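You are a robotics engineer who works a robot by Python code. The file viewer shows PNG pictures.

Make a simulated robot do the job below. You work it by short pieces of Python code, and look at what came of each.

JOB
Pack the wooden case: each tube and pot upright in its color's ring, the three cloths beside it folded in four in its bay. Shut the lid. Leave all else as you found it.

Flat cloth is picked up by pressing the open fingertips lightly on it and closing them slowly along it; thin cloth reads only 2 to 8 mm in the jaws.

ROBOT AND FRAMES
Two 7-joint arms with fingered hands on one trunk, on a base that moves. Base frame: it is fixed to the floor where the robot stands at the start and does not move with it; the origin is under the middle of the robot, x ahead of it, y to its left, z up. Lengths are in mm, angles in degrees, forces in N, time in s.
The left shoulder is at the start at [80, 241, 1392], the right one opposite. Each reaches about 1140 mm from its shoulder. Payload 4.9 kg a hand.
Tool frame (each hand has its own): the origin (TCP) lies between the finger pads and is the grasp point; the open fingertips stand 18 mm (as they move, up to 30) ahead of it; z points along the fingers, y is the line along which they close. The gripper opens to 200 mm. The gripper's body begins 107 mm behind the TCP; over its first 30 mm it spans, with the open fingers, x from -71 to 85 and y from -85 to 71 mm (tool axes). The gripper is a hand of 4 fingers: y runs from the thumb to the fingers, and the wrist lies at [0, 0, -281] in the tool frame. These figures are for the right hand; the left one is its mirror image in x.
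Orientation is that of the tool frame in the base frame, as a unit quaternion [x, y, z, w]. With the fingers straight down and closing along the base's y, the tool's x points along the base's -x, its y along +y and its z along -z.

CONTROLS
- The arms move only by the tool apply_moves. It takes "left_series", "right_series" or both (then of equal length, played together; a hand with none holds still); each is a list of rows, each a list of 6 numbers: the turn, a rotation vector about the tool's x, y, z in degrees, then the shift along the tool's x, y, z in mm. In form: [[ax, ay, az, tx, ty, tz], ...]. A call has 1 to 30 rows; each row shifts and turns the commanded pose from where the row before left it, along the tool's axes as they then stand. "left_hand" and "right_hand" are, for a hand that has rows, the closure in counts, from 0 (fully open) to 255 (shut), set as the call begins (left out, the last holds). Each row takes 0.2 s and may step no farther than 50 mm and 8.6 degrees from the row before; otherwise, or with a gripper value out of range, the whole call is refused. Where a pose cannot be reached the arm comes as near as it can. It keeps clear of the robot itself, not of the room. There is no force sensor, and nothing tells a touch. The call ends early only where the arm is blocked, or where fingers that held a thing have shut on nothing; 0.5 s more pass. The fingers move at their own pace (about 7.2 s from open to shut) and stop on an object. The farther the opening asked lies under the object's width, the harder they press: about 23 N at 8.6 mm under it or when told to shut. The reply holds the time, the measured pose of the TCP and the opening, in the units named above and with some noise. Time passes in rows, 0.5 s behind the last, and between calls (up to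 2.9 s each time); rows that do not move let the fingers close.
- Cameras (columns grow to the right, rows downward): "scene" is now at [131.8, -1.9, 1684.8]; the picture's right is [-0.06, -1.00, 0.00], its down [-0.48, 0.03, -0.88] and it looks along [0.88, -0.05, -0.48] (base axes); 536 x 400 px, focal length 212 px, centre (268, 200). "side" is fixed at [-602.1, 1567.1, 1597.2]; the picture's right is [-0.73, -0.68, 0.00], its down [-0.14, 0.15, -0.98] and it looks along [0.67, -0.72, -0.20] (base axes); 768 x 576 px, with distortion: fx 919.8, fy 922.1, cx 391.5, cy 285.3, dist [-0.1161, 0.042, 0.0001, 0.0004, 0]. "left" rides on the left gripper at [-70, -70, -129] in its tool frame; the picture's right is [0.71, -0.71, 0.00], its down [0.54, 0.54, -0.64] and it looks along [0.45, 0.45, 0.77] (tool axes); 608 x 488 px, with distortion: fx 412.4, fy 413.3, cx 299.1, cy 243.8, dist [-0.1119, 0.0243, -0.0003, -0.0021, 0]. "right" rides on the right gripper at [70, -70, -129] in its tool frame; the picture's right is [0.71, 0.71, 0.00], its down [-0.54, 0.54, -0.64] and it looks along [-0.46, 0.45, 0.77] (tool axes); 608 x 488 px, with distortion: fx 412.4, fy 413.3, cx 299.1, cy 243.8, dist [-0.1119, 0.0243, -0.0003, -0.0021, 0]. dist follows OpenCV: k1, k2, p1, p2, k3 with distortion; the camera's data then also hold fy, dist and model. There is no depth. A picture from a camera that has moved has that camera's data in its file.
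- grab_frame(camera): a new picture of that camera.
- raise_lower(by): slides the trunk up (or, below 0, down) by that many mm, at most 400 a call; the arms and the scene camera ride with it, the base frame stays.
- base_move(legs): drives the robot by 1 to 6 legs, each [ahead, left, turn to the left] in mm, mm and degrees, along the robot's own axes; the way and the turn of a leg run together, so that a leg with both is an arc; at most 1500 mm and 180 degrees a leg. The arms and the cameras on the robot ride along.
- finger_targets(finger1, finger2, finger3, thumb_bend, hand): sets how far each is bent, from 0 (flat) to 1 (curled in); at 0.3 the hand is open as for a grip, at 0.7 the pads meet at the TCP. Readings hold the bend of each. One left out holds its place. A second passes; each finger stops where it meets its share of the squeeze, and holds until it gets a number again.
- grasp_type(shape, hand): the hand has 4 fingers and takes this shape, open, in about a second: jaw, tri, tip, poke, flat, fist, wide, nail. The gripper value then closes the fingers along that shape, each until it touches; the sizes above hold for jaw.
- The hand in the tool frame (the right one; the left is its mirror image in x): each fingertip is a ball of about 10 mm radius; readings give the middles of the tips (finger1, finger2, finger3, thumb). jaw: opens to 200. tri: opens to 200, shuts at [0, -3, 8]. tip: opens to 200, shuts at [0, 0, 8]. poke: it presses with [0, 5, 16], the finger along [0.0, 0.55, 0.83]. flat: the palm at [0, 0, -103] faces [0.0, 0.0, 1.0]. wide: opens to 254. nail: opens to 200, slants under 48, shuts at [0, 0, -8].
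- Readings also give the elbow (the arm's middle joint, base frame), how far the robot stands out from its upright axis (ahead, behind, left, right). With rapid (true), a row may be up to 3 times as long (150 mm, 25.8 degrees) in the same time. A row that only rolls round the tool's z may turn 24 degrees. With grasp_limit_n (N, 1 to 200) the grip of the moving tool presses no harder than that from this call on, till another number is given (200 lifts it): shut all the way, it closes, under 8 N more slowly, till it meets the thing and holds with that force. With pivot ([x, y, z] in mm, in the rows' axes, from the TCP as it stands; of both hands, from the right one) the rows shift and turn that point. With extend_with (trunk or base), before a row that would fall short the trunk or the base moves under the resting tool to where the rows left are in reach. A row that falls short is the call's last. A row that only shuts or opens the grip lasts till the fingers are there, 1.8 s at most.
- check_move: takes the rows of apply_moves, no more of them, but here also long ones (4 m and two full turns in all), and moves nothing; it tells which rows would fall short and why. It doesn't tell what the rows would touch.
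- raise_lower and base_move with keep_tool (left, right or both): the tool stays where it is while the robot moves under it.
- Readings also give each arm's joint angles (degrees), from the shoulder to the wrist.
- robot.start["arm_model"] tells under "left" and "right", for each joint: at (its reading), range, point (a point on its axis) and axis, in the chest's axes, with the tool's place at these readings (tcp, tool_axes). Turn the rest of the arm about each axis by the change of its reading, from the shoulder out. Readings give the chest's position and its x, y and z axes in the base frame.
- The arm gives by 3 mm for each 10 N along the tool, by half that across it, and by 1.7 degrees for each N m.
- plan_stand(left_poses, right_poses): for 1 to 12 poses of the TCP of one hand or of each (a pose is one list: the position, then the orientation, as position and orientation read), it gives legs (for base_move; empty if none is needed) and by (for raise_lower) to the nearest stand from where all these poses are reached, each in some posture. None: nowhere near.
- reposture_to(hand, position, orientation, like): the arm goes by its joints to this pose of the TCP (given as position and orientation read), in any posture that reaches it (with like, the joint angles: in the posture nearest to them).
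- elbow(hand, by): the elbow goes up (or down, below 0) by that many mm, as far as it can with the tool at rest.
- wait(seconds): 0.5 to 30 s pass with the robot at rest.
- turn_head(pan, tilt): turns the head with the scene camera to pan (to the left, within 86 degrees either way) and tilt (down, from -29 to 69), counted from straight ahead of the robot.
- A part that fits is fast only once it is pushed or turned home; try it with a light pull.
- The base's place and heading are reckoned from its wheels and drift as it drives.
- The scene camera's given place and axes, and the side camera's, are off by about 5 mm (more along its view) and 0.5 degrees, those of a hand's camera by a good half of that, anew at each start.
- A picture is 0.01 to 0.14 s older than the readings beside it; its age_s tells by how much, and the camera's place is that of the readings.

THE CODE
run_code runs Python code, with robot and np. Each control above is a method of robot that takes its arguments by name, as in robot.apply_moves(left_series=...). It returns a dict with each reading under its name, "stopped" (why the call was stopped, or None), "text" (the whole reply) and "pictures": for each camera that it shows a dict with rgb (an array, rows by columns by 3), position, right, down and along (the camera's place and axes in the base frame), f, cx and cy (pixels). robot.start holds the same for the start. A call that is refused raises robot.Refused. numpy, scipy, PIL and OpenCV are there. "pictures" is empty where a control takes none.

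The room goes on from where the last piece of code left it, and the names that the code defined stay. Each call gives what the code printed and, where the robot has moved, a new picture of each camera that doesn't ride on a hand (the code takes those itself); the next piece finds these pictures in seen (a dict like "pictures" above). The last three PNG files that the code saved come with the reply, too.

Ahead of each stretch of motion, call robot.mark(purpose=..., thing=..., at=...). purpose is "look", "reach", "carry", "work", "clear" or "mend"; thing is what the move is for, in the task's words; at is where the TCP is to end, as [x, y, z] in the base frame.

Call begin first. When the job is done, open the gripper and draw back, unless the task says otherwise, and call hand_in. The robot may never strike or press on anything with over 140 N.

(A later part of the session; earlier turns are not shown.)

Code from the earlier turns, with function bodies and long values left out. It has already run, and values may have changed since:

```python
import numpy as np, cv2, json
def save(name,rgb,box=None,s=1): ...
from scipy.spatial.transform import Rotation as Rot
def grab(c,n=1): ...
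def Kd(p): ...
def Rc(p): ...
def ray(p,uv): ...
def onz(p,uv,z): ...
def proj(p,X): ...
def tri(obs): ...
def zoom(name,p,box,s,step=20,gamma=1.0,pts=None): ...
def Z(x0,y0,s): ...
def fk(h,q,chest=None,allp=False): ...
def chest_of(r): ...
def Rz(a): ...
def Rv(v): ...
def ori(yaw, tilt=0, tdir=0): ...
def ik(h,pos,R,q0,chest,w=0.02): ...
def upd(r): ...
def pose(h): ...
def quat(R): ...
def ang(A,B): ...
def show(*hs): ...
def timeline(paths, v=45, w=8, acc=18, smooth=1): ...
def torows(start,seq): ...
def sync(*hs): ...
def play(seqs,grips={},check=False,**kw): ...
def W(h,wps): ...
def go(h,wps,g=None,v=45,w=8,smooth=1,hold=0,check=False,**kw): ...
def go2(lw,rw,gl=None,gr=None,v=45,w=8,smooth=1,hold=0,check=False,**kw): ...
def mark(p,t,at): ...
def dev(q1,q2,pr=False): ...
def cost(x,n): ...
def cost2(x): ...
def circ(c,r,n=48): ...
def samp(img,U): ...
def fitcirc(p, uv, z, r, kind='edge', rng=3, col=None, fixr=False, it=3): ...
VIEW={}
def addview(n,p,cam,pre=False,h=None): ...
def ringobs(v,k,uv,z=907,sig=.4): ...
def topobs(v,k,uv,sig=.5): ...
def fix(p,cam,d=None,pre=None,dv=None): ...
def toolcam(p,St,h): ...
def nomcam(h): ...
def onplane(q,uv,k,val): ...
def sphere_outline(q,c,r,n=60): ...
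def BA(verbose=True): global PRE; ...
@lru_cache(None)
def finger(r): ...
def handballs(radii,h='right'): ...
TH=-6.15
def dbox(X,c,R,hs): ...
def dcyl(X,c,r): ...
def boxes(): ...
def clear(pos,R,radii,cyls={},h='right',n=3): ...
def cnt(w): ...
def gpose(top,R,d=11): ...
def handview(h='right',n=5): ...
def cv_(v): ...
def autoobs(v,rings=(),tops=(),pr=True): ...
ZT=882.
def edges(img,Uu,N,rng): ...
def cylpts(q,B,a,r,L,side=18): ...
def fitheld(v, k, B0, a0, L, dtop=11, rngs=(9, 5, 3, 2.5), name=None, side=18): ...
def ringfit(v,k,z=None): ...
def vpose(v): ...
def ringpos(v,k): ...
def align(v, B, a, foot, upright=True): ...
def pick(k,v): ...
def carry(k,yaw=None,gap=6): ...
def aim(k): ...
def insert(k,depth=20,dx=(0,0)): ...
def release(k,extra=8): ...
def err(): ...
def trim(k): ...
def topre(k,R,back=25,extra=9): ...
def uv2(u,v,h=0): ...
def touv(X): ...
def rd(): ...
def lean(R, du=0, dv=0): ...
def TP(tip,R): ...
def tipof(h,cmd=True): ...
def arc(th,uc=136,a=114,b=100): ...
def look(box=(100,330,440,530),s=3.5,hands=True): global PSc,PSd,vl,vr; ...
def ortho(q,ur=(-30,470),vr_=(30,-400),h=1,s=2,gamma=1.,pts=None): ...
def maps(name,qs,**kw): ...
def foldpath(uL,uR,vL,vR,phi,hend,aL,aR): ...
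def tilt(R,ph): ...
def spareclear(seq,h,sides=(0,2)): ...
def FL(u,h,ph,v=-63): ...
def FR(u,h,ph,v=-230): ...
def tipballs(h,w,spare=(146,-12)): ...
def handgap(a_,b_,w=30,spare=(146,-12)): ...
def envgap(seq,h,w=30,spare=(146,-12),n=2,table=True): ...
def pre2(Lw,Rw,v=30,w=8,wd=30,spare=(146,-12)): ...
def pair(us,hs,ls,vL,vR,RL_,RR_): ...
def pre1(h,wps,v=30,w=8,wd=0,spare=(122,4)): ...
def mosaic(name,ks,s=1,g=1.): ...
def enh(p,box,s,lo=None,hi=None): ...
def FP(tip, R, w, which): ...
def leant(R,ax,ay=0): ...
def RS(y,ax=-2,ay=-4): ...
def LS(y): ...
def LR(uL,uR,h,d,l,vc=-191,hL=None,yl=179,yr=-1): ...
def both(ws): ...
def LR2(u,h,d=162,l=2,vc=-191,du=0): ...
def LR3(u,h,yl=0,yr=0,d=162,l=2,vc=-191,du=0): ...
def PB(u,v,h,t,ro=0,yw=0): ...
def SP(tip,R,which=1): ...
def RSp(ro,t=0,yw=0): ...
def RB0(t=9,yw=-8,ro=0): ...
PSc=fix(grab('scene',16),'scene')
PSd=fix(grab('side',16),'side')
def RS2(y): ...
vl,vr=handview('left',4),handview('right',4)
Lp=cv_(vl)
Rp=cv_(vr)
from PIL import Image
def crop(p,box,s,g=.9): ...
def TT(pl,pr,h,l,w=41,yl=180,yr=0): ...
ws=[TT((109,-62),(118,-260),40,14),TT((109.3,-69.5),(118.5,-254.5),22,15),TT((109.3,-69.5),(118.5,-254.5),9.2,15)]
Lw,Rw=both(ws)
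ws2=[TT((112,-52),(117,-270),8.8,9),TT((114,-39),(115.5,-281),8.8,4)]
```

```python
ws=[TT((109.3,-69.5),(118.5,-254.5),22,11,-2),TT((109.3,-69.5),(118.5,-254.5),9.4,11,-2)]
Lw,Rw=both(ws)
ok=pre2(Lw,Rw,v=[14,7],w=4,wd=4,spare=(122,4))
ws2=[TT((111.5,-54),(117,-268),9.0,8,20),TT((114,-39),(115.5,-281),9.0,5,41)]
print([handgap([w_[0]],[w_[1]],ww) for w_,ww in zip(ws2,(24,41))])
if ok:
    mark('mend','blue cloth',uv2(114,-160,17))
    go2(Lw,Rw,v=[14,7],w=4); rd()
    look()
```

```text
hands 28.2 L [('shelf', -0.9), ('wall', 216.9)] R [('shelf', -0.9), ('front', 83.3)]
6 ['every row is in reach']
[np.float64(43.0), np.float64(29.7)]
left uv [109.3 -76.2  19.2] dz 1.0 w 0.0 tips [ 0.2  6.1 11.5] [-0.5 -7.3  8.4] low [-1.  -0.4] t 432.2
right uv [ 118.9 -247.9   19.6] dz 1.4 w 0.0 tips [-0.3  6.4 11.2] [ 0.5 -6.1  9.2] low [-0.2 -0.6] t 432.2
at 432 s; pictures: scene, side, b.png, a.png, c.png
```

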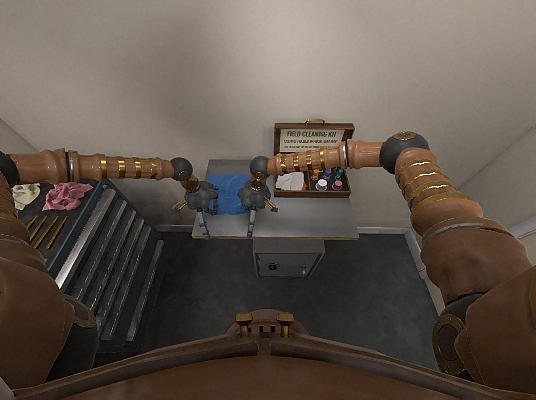

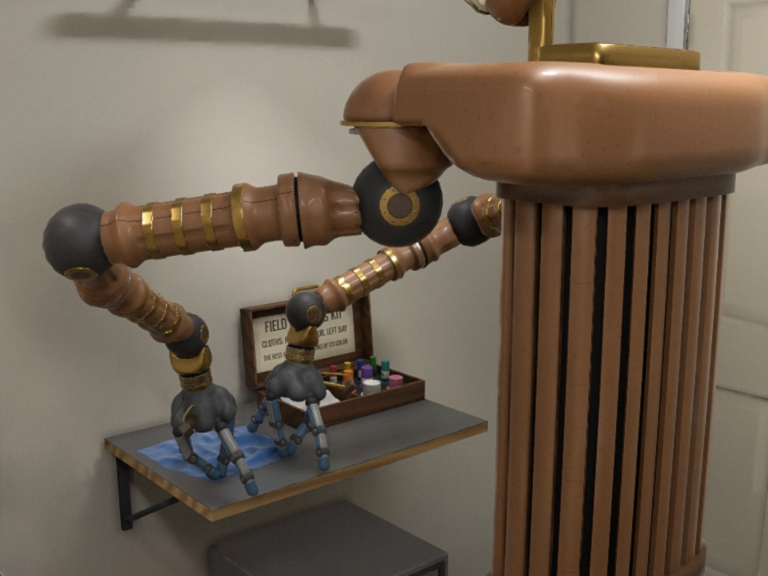

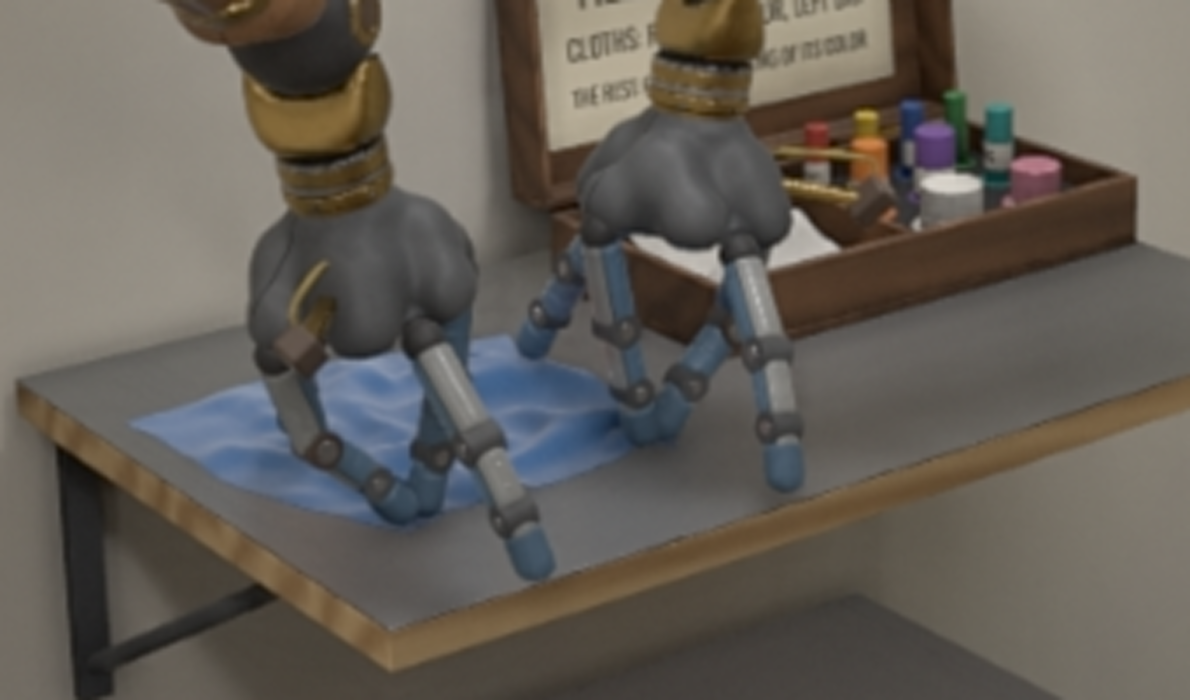

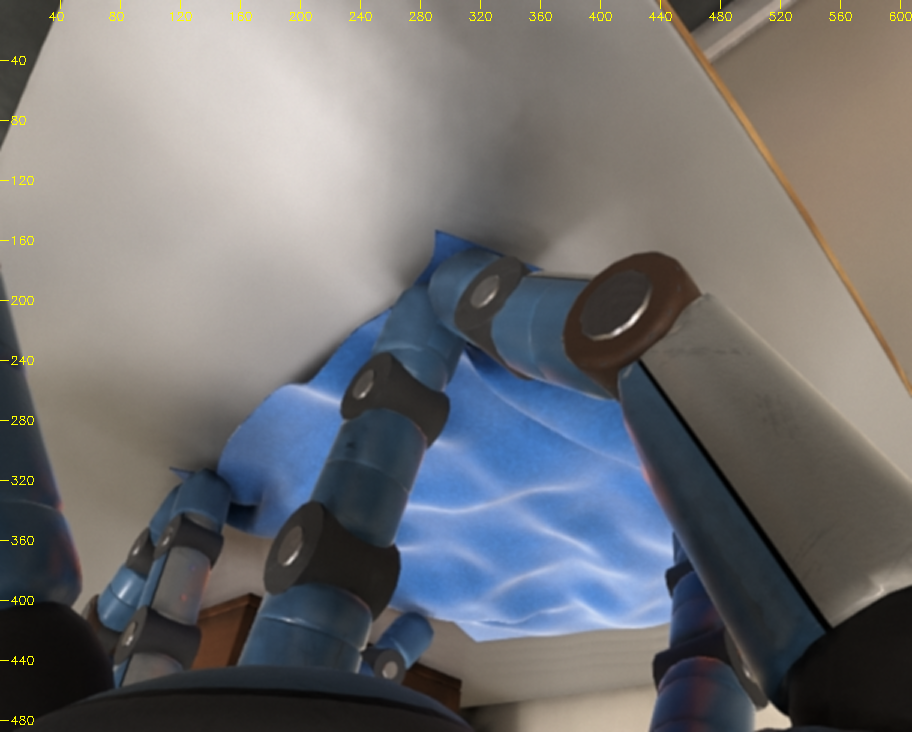

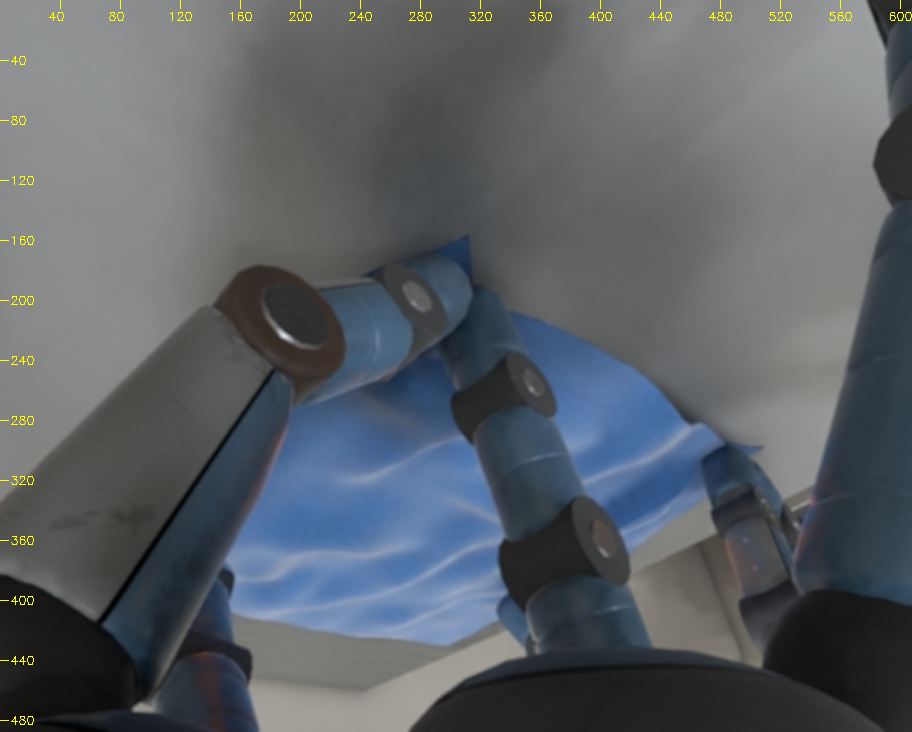

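```python
ws2=[TT((111.5,-55),(117,-267),8.9,9,19),TT((114,-39),(115.5,-281),8.8,5,41)]
Lw,Rw=both(ws2)
mark('mend','blue cloth',uv2(114,-160,17))
go2(Lw,Rw,gl=cnt(41),gr=cnt(41),v=1.5,w=.9,hold=1); rd()
look()
maps('a.png',[cv_(vl),cv_(vr)],ur=(60,400),vr_=(10,-320),h=1.5,s=2.2,gamma=.9,pts=[(114,-39),(114,-99),(115.5,-221),(115.5,-281)])
```

```text
left uv [113.9 -68.1  20. ] dz 1.2 w 41.9 tips [ 0.3 30.   7.7] [  0.1 -30.5   7.7] low [ 4.7 -0.1] t 434.8
right uv [ 116.2 -252.3   21.1] dz 2.3 w 40.2 tips [ 0.  30.7  8.2] [ -0.5 -30.    8.7] low [ 5.4 -0. ] t 434.8
at 435 s; pictures: scene, side, b.png, c.png, a.png
```

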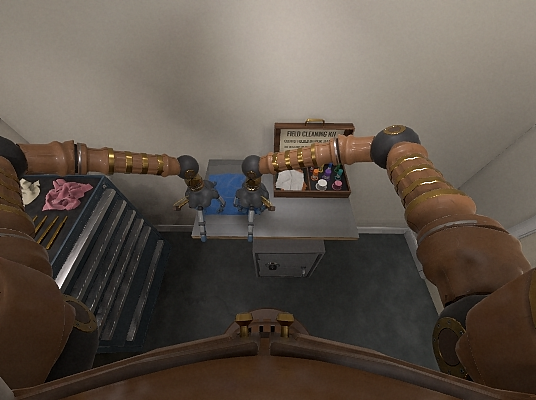

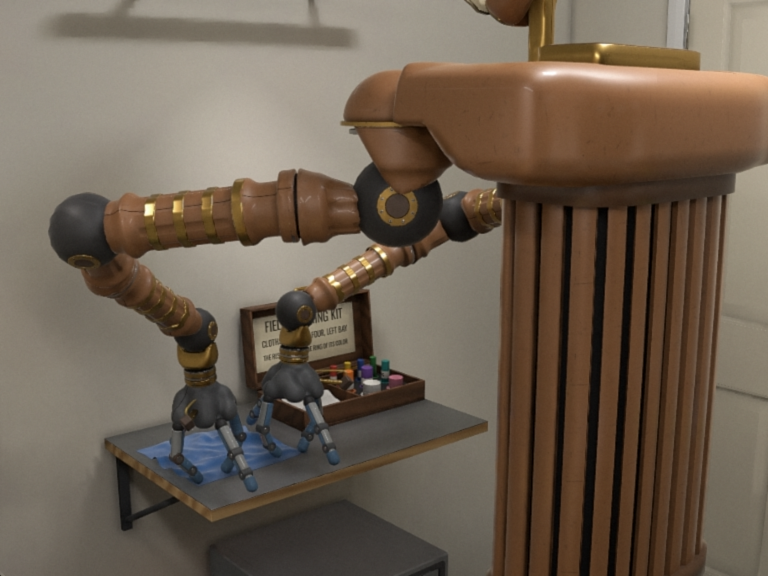

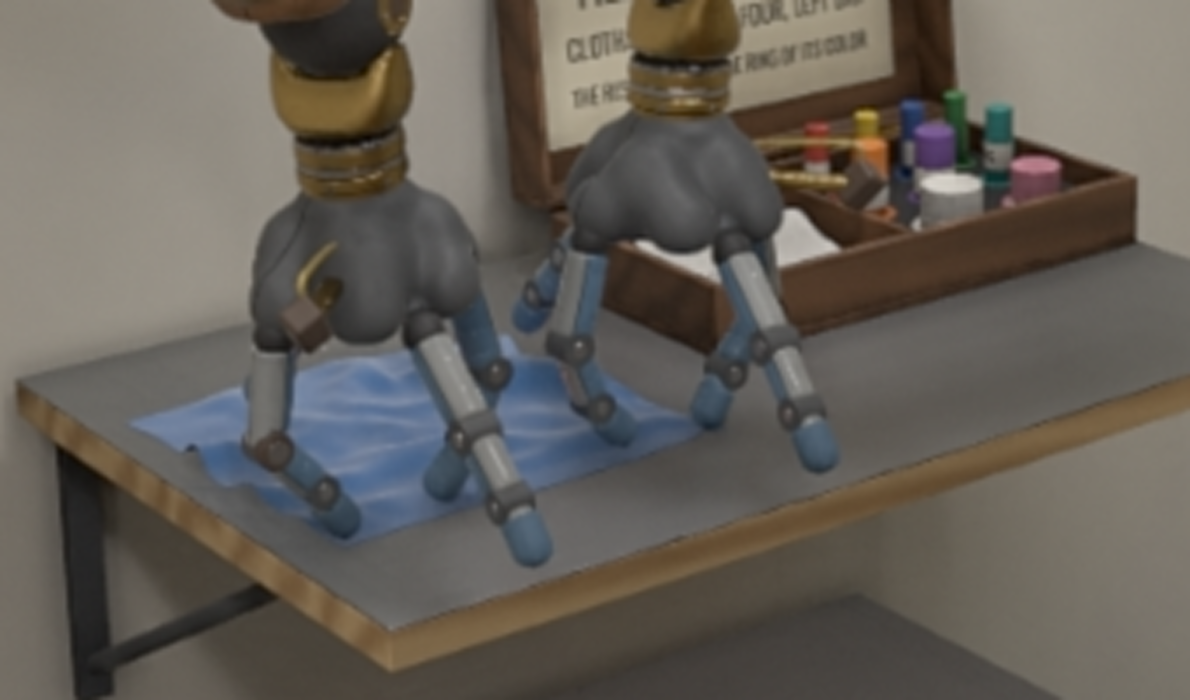

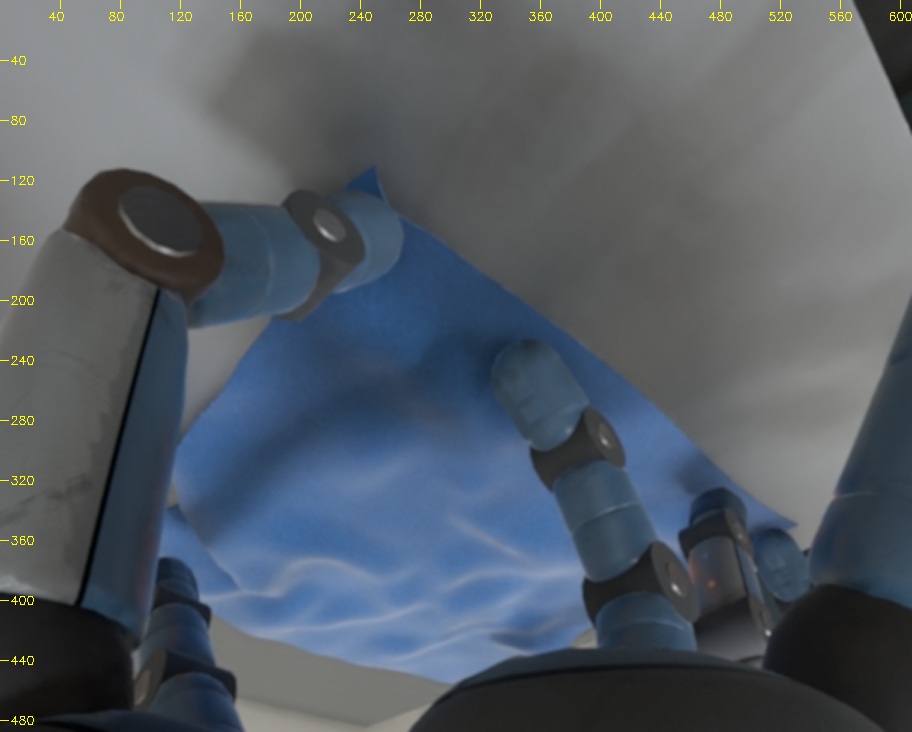

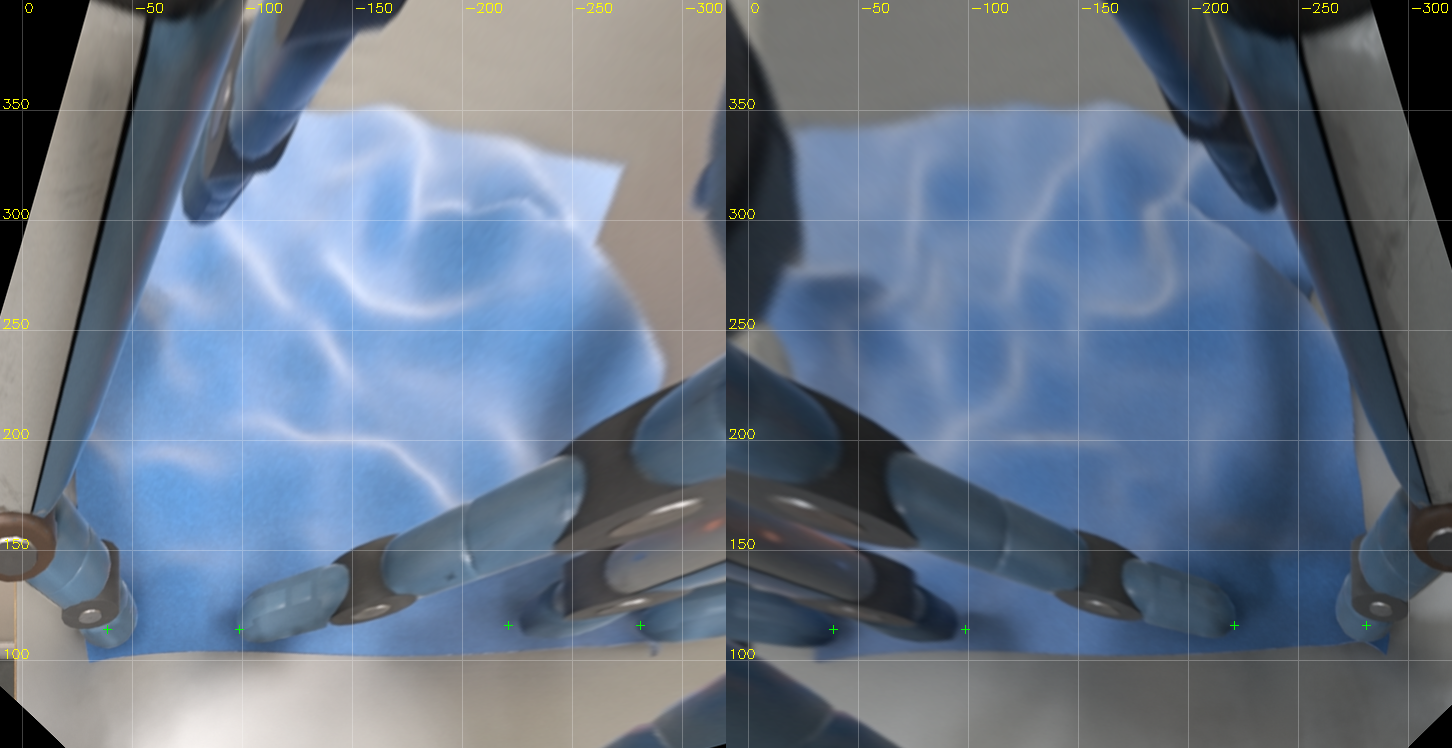

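```python
w0=TT((114,-39),(115.5,-281),8.2,0,41,187,-8)
print([touv(p+R[:,2]*8) for p,R in w0], handgap([w0[0]],[w0[1]],41))
ws=[LR(118.8,121.2,7.7,162,1.2,-160,yl=187,yr=-8),LR(120,122.5,7.8,142,4,-160,yl=187,yr=-8)]
print(handgap([ws[0][0]],[ws[0][1]],21,(134,-4)),handgap([ws[1][0]],[ws[1][1]],4,(122,4)))
```

```text
[array([117.6, -68.6,   7.6]), array([ 119.6, -251.5,    7.6])] 20.9
18.5 17.7
at 435 s; pictures: none, as the robot has not moved
```

```python
mark('mend','blue cloth',uv2(120,-160,16))
wm=TT((114,-39),(115.5,-281),8.6,3,41,186,-7)
Lw,Rw=both([wm,w0]); go2(Lw,Rw,v=6,w=4); rd()
ws=[LR(118.8,121.2,7.5,162,.8,-160,yl=187,yr=-8),LR(120,122.5,7.7,142,3.6,-160,yl=187,yr=-8)]
Lw,Rw=both(ws)
go2(Lw,Rw,gl=255,gr=255,v=3.05,hold=3); rd()
look()
```

```text
left uv [117.7 -69.   17.4] dz 1.8 w 40.8 tips [ 0.3 30.   7.7] [  0.1 -30.5   7.7] low [-0.5 -0.1] t 436.1
right uv [ 119.7 -251.6   17.7] dz 2.1 w 41.9 tips [ 0.  30.7  8.2] [  0.3 -30.    8.4] low [-0.6 -0.6] t 436.1
left uv [120.4 -88.   18.2] dz 2.5 w 0.0 tips [ 0.1 10.5 10. ] [ 0.3 -5.1  7.6] low [-1.2  0.3] t 438.8
right uv [ 123.4 -232.6   19.3] dz 3.6 w 0.0 tips [ 0.1 11.  10.2] [ 0.5 -7.5  8.5] low [-0.3  0.4] t 438.8
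at 439 s; pictures: scene, side, b.png, a.png, c.png
```

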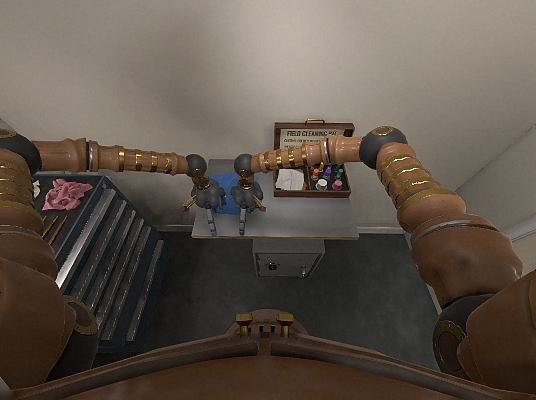

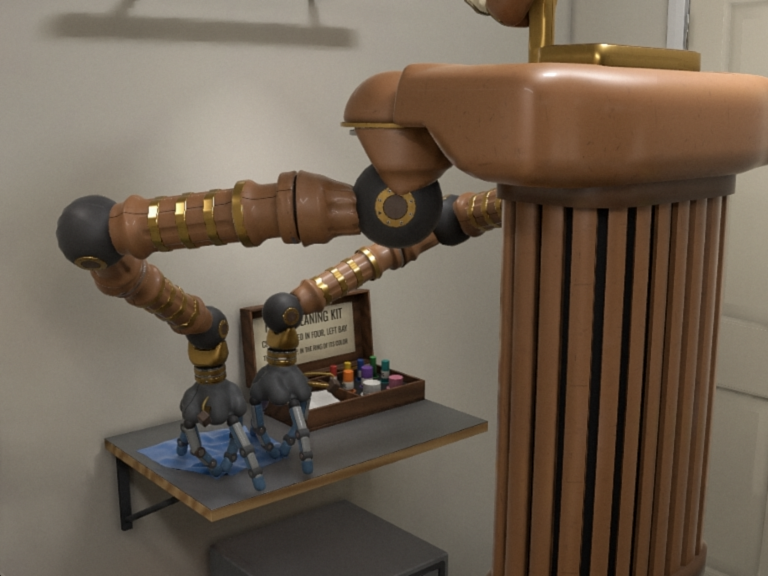

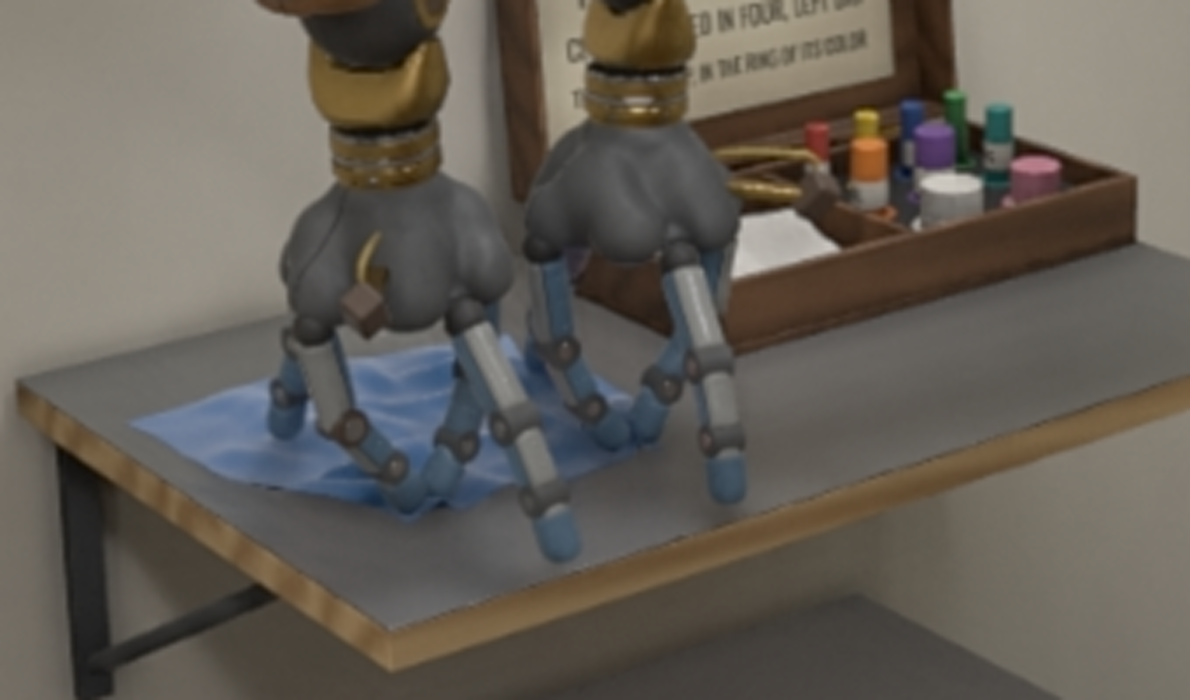

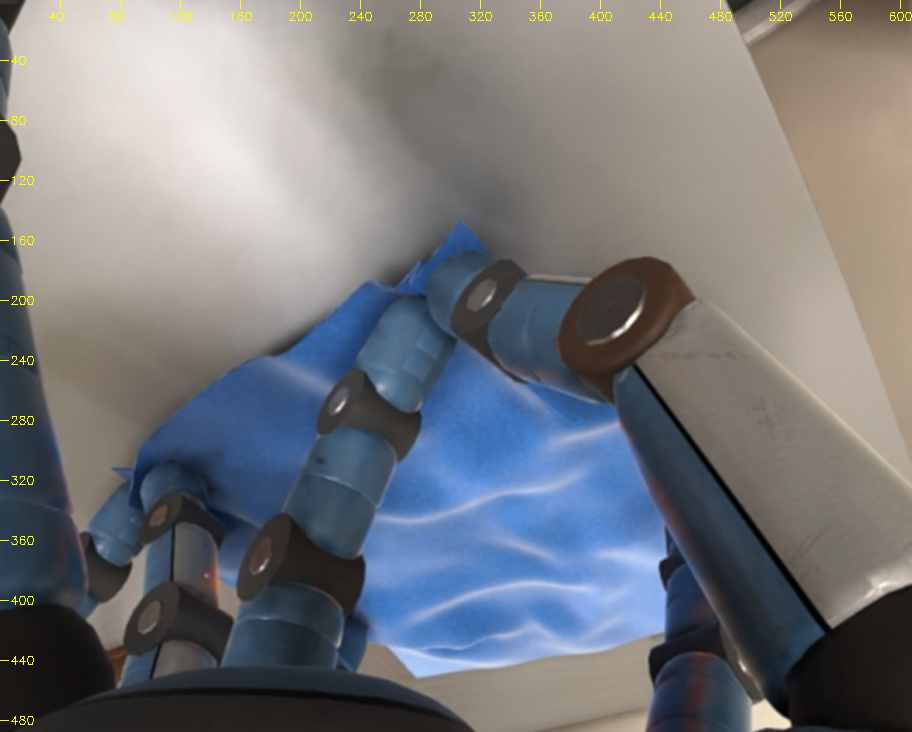

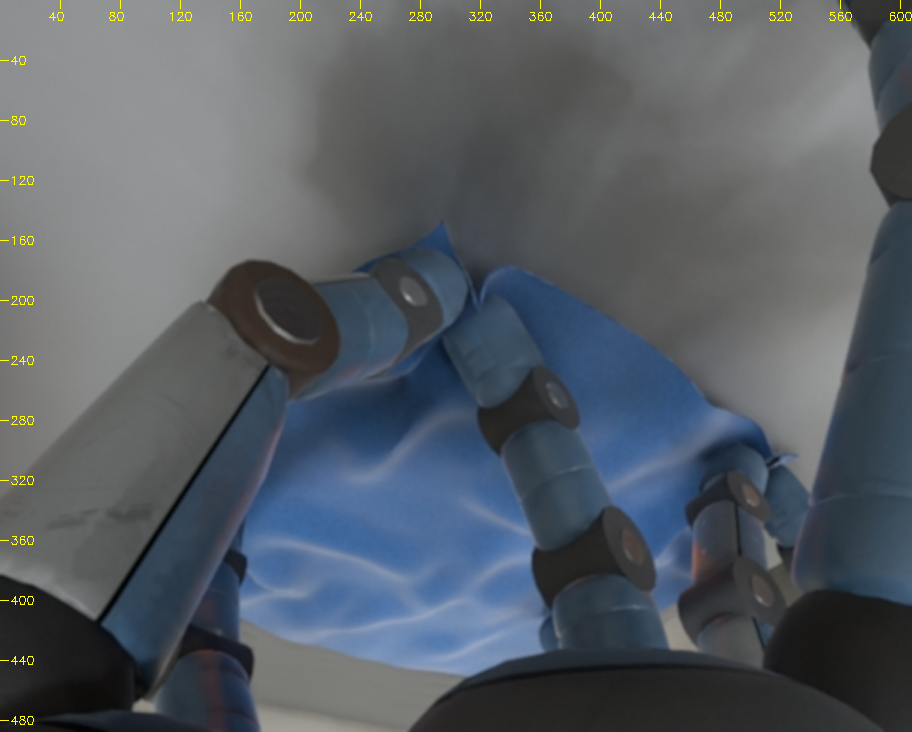

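```python
Lw,Rw=both([LR(120,122.5,25,143,3.6,-160,yl=187,yr=-8),LR(120,121,62,149,3,-161,yl=184,yr=-5)])
mark('work','blue cloth',uv2(120,-160,70))
go2(Lw,Rw,v=[10,18]); rd()
look()
```

```text
left uv [120.1 -86.1  69.6] dz -0.4 w 0.0 tips [ 0.1 10.5 10. ] [ 0.3 -5.1  7.6] low [50.1 51.8] t 440.7
right uv [ 121.4 -236.2   70.4] dz 0.4 w 0.0 tips [2.2 9.4 8.6] [-0.5 -7.5  8.3] low [52.3 51.7] t 440.7
at 442 s; pictures: scene, side, b.png, a.png, c.png
```

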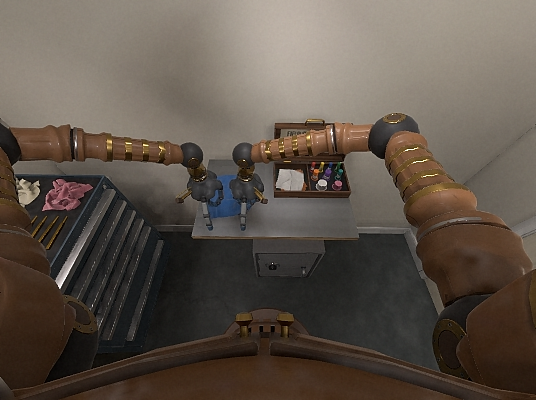

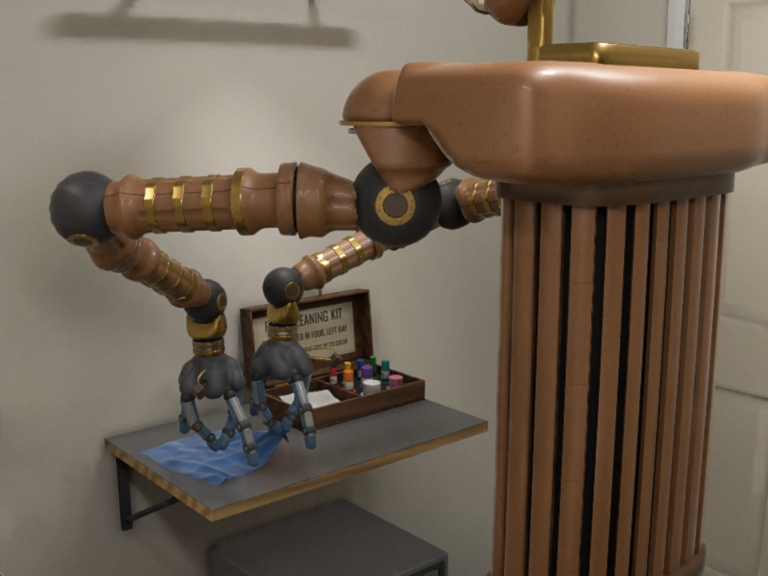

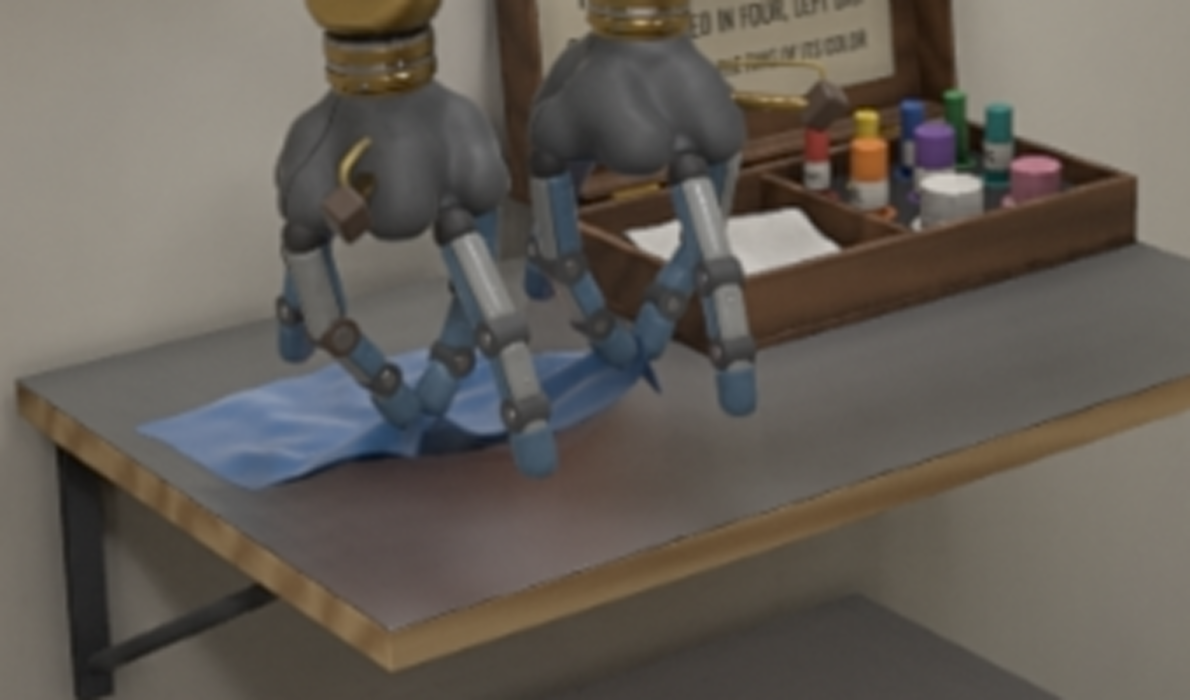

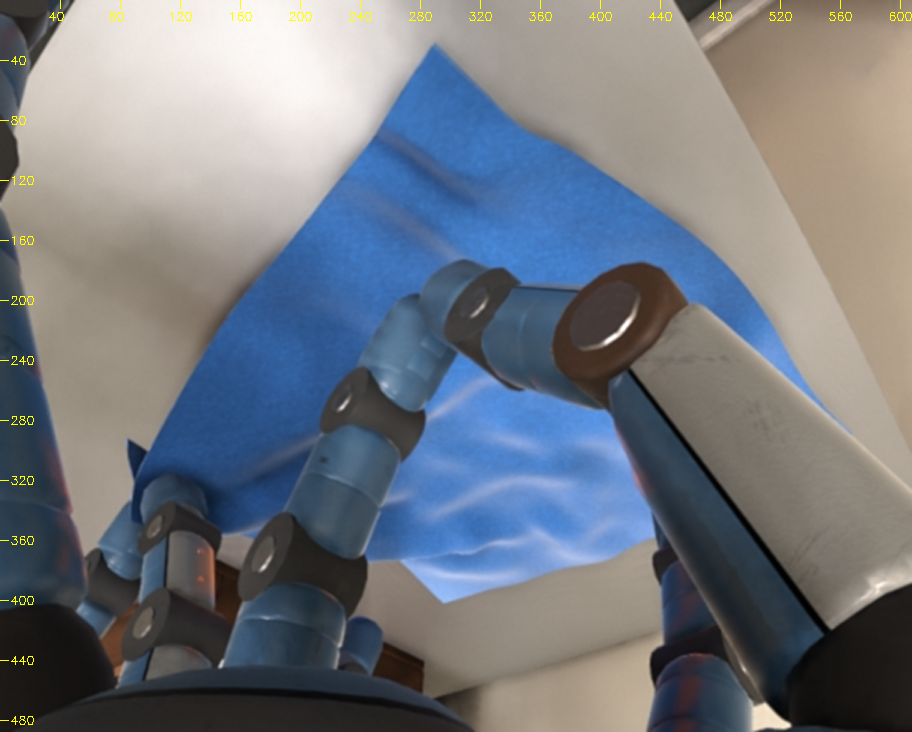

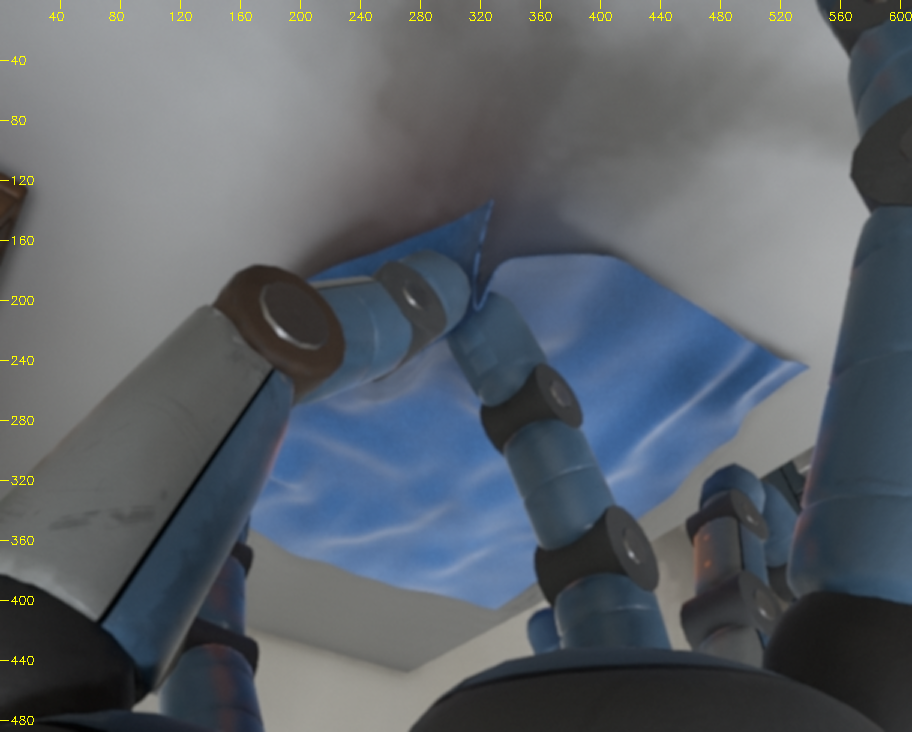

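```python
Lp=cv_(vl); Rp=cv_(vr)
maps('a.png',[Lp,Rp],ur=(30,400),vr_=(20,-320),h=1.5,s=2.1,gamma=.9)
maps('c.png',[PSc,PSd],ur=(30,400),vr_=(20,-320),h=1.5,s=2.1,gamma=.9)
zoom('b.png',PSd,(130,410,310,505),7,10,.8)
print(touv(tri([(Lp,(290,29)),(Rp,(538,244))])[0]))
```

```text
[ 77.7 -56.7   1.3]
at 442 s; pictures: a.png, c.png, b.png
```

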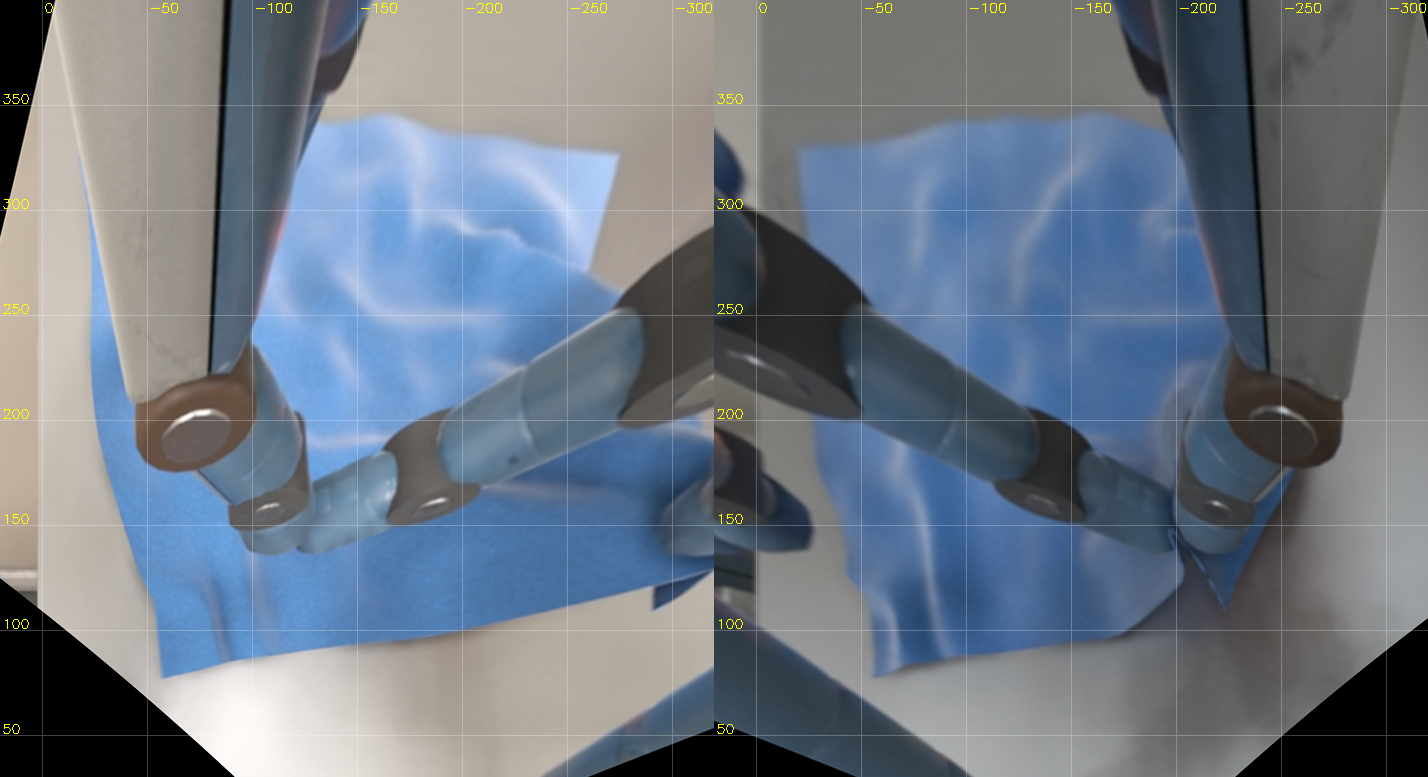

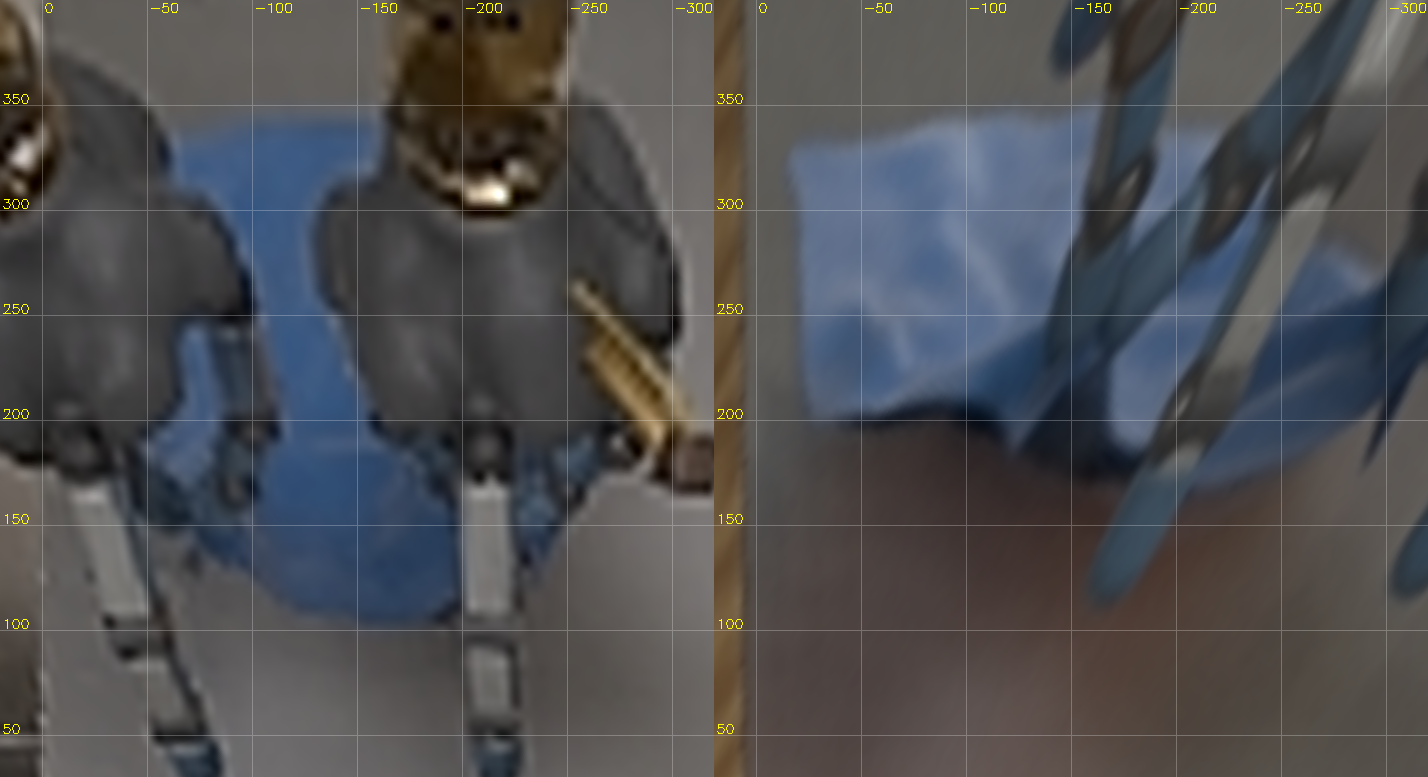

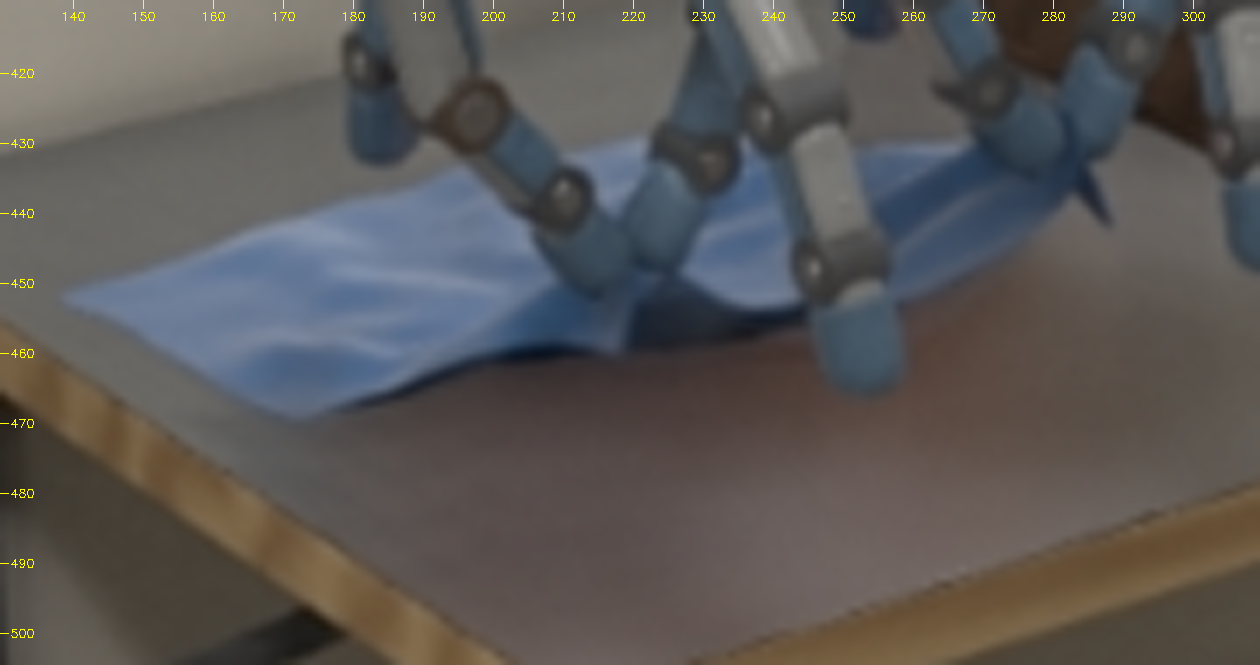

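```python
for px in [(290,29),(252,90),(200,155),(160,200),(320,62),(345,85),(380,100),(470,162)]: print(px,touv(onz(Lp,px,ZT+1.5)))
sync('left')
Lf=FP(uv2(93,-62.5,8.0),ori(TH+191),50,-1); print(touv(Lf[0]), touv(Lf[0]+Lf[1]@np.array([0,34.3,8])))
for l in(12,16,20,24):
  for hh in (30,60):
    Rf=TP(uv2(121,-238,hh),lean(ori(TH-2),0,-l))
    BL=tipballs('left',50,(146,-12)); BR=tipballs('right',4,(122,4))
    X=Lf[0]+BL[:,:3]@Lf[1].T; Y=Rf[0]+BR[:,:3]@Rf[1].T
    print(l,hh,(np.linalg.norm(X[:,None]-Y[None],axis=2)-BL[:,3:4]-BR[:,3][None]).min().round(1),envgap([Rf],'right',4,(122,4),3))
print(envgap([Lf],'left',50,(146,-12),3), touv(Lf[0]+Lf[1]@np.array([146,0,-12])),touv(Lf[0]+Lf[1]@np.array([-146,0,-12])))
```

```text
(290, 29) [ 77.5 -56.7   1.5]
(252, 90) [ 86.1 -88.8   1.5]
(200, 155) [  92.8 -135.2    1.5]
(160, 200) [  96.5 -176.4    1.5]
(320, 62) [ 97.  -55.9   1.5]
(345, 85) [112.7 -53.8   1.5]
(380, 100) [129.2 -45.4   1.5]
(470, 162) [187.8 -27.3   1.5]
[ 99.5 -96.2  15.4] [ 106.1 -129.8    7.4]
12 30 13.5 [('shelf', 18.5), ('front', 89.4), ('left', 89.4)]
12 60 20.8 [('shelf', 48.5), ('left', 99.7), ('front', 100.6)]
16 30 18.5 [('shelf', 17.7), ('front', 86.9), ('left', 86.9)]
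16 60 25.7 [('shelf', 47.7), ('front', 97.2), ('left', 97.2)]
20 30 22.8 [('shelf', 16.9), ('front', 84.8), ('left', 84.8)]
20 60 29.0 [('shelf', 46.9), ('front', 93.9), ('left', 93.9)]
24 30 25.9 [('shelf', 16.1), ('front', 82.0), ('left', 82.0)]
24 60 31.5 [('shelf', 46.1), ('front', 90.9), ('left', 90.9)]
[('shelf', -1.6), ('front', 194.8), ('left', 194.8)] [242.9 -68.3  27.4] [ -43.8 -124.    27.4]
at 442 s; pictures: none, as the robot has not moved
```

```python
Rl=lambda hh,l: TP(uv2(120,-237,hh),lean(ori(TH-3),0,-l))
Lw=[FP(uv2(102,-55,50),ori(TH+189),50,-1),FP(uv2(93,-62.5,30),ori(TH+191),50,-1),FP(uv2(93,-62.5,19),ori(TH+191),50,-1)]
Rw=[Rl(52,13),Rl(38,17),Rl(34,17)]
a_,b_=timeline([W('left',Lw),W('right',Rw)],[6,7,6],3); print(len(a_))
BR=tipballs('right',4,(122,4))
for i,((p,R),(p2,R2)) in enumerate(zip(a_,b_)):
    BL=tipballs('left',min(50,5.6*(i+2)),(146,-12)); X=p+BL[:,:3]@R.T; Y=p2+BR[:,:3]@R2.T
    print((np.linalg.norm(X[:,None]-Y[None],axis=2)-BL[:,3:4]-BR[:,3][None]).min().round(1),end=' ')
mark('mend','blue cloth',Lw[-1][0])
go2(Lw,Rw,gl=cnt(50),v=[6,7,6],w=3); rd()
look()
maps('a.png',[cv_(vl),cv_(vr)],ur=(30,300),vr_=(20,-320),h=1.5,s=2.1,gamma=.9,pts=[(93,-62.5),(106,-130)])
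```

```text
10
21.4 21.5 21.6 21.9 20.3 18.5 16.9 16.1 16.7 17.2 left uv [ 99.6 -97.   26.4] dz -0.0 w 49.1 tips [-0.2 34.3  8.5] [ -0.6 -33.8   7.6] low [8.  8.7] t 444.9
right uv [ 120.5 -240.1   41.5] dz -0.2 w 0.0 tips [ 1.6 10.3 10. ] [-0.5 -7.5  8.3] low [24.9 21.4] t 444.9
at 445 s; pictures: scene, side, b.png, c.png, a.png
```

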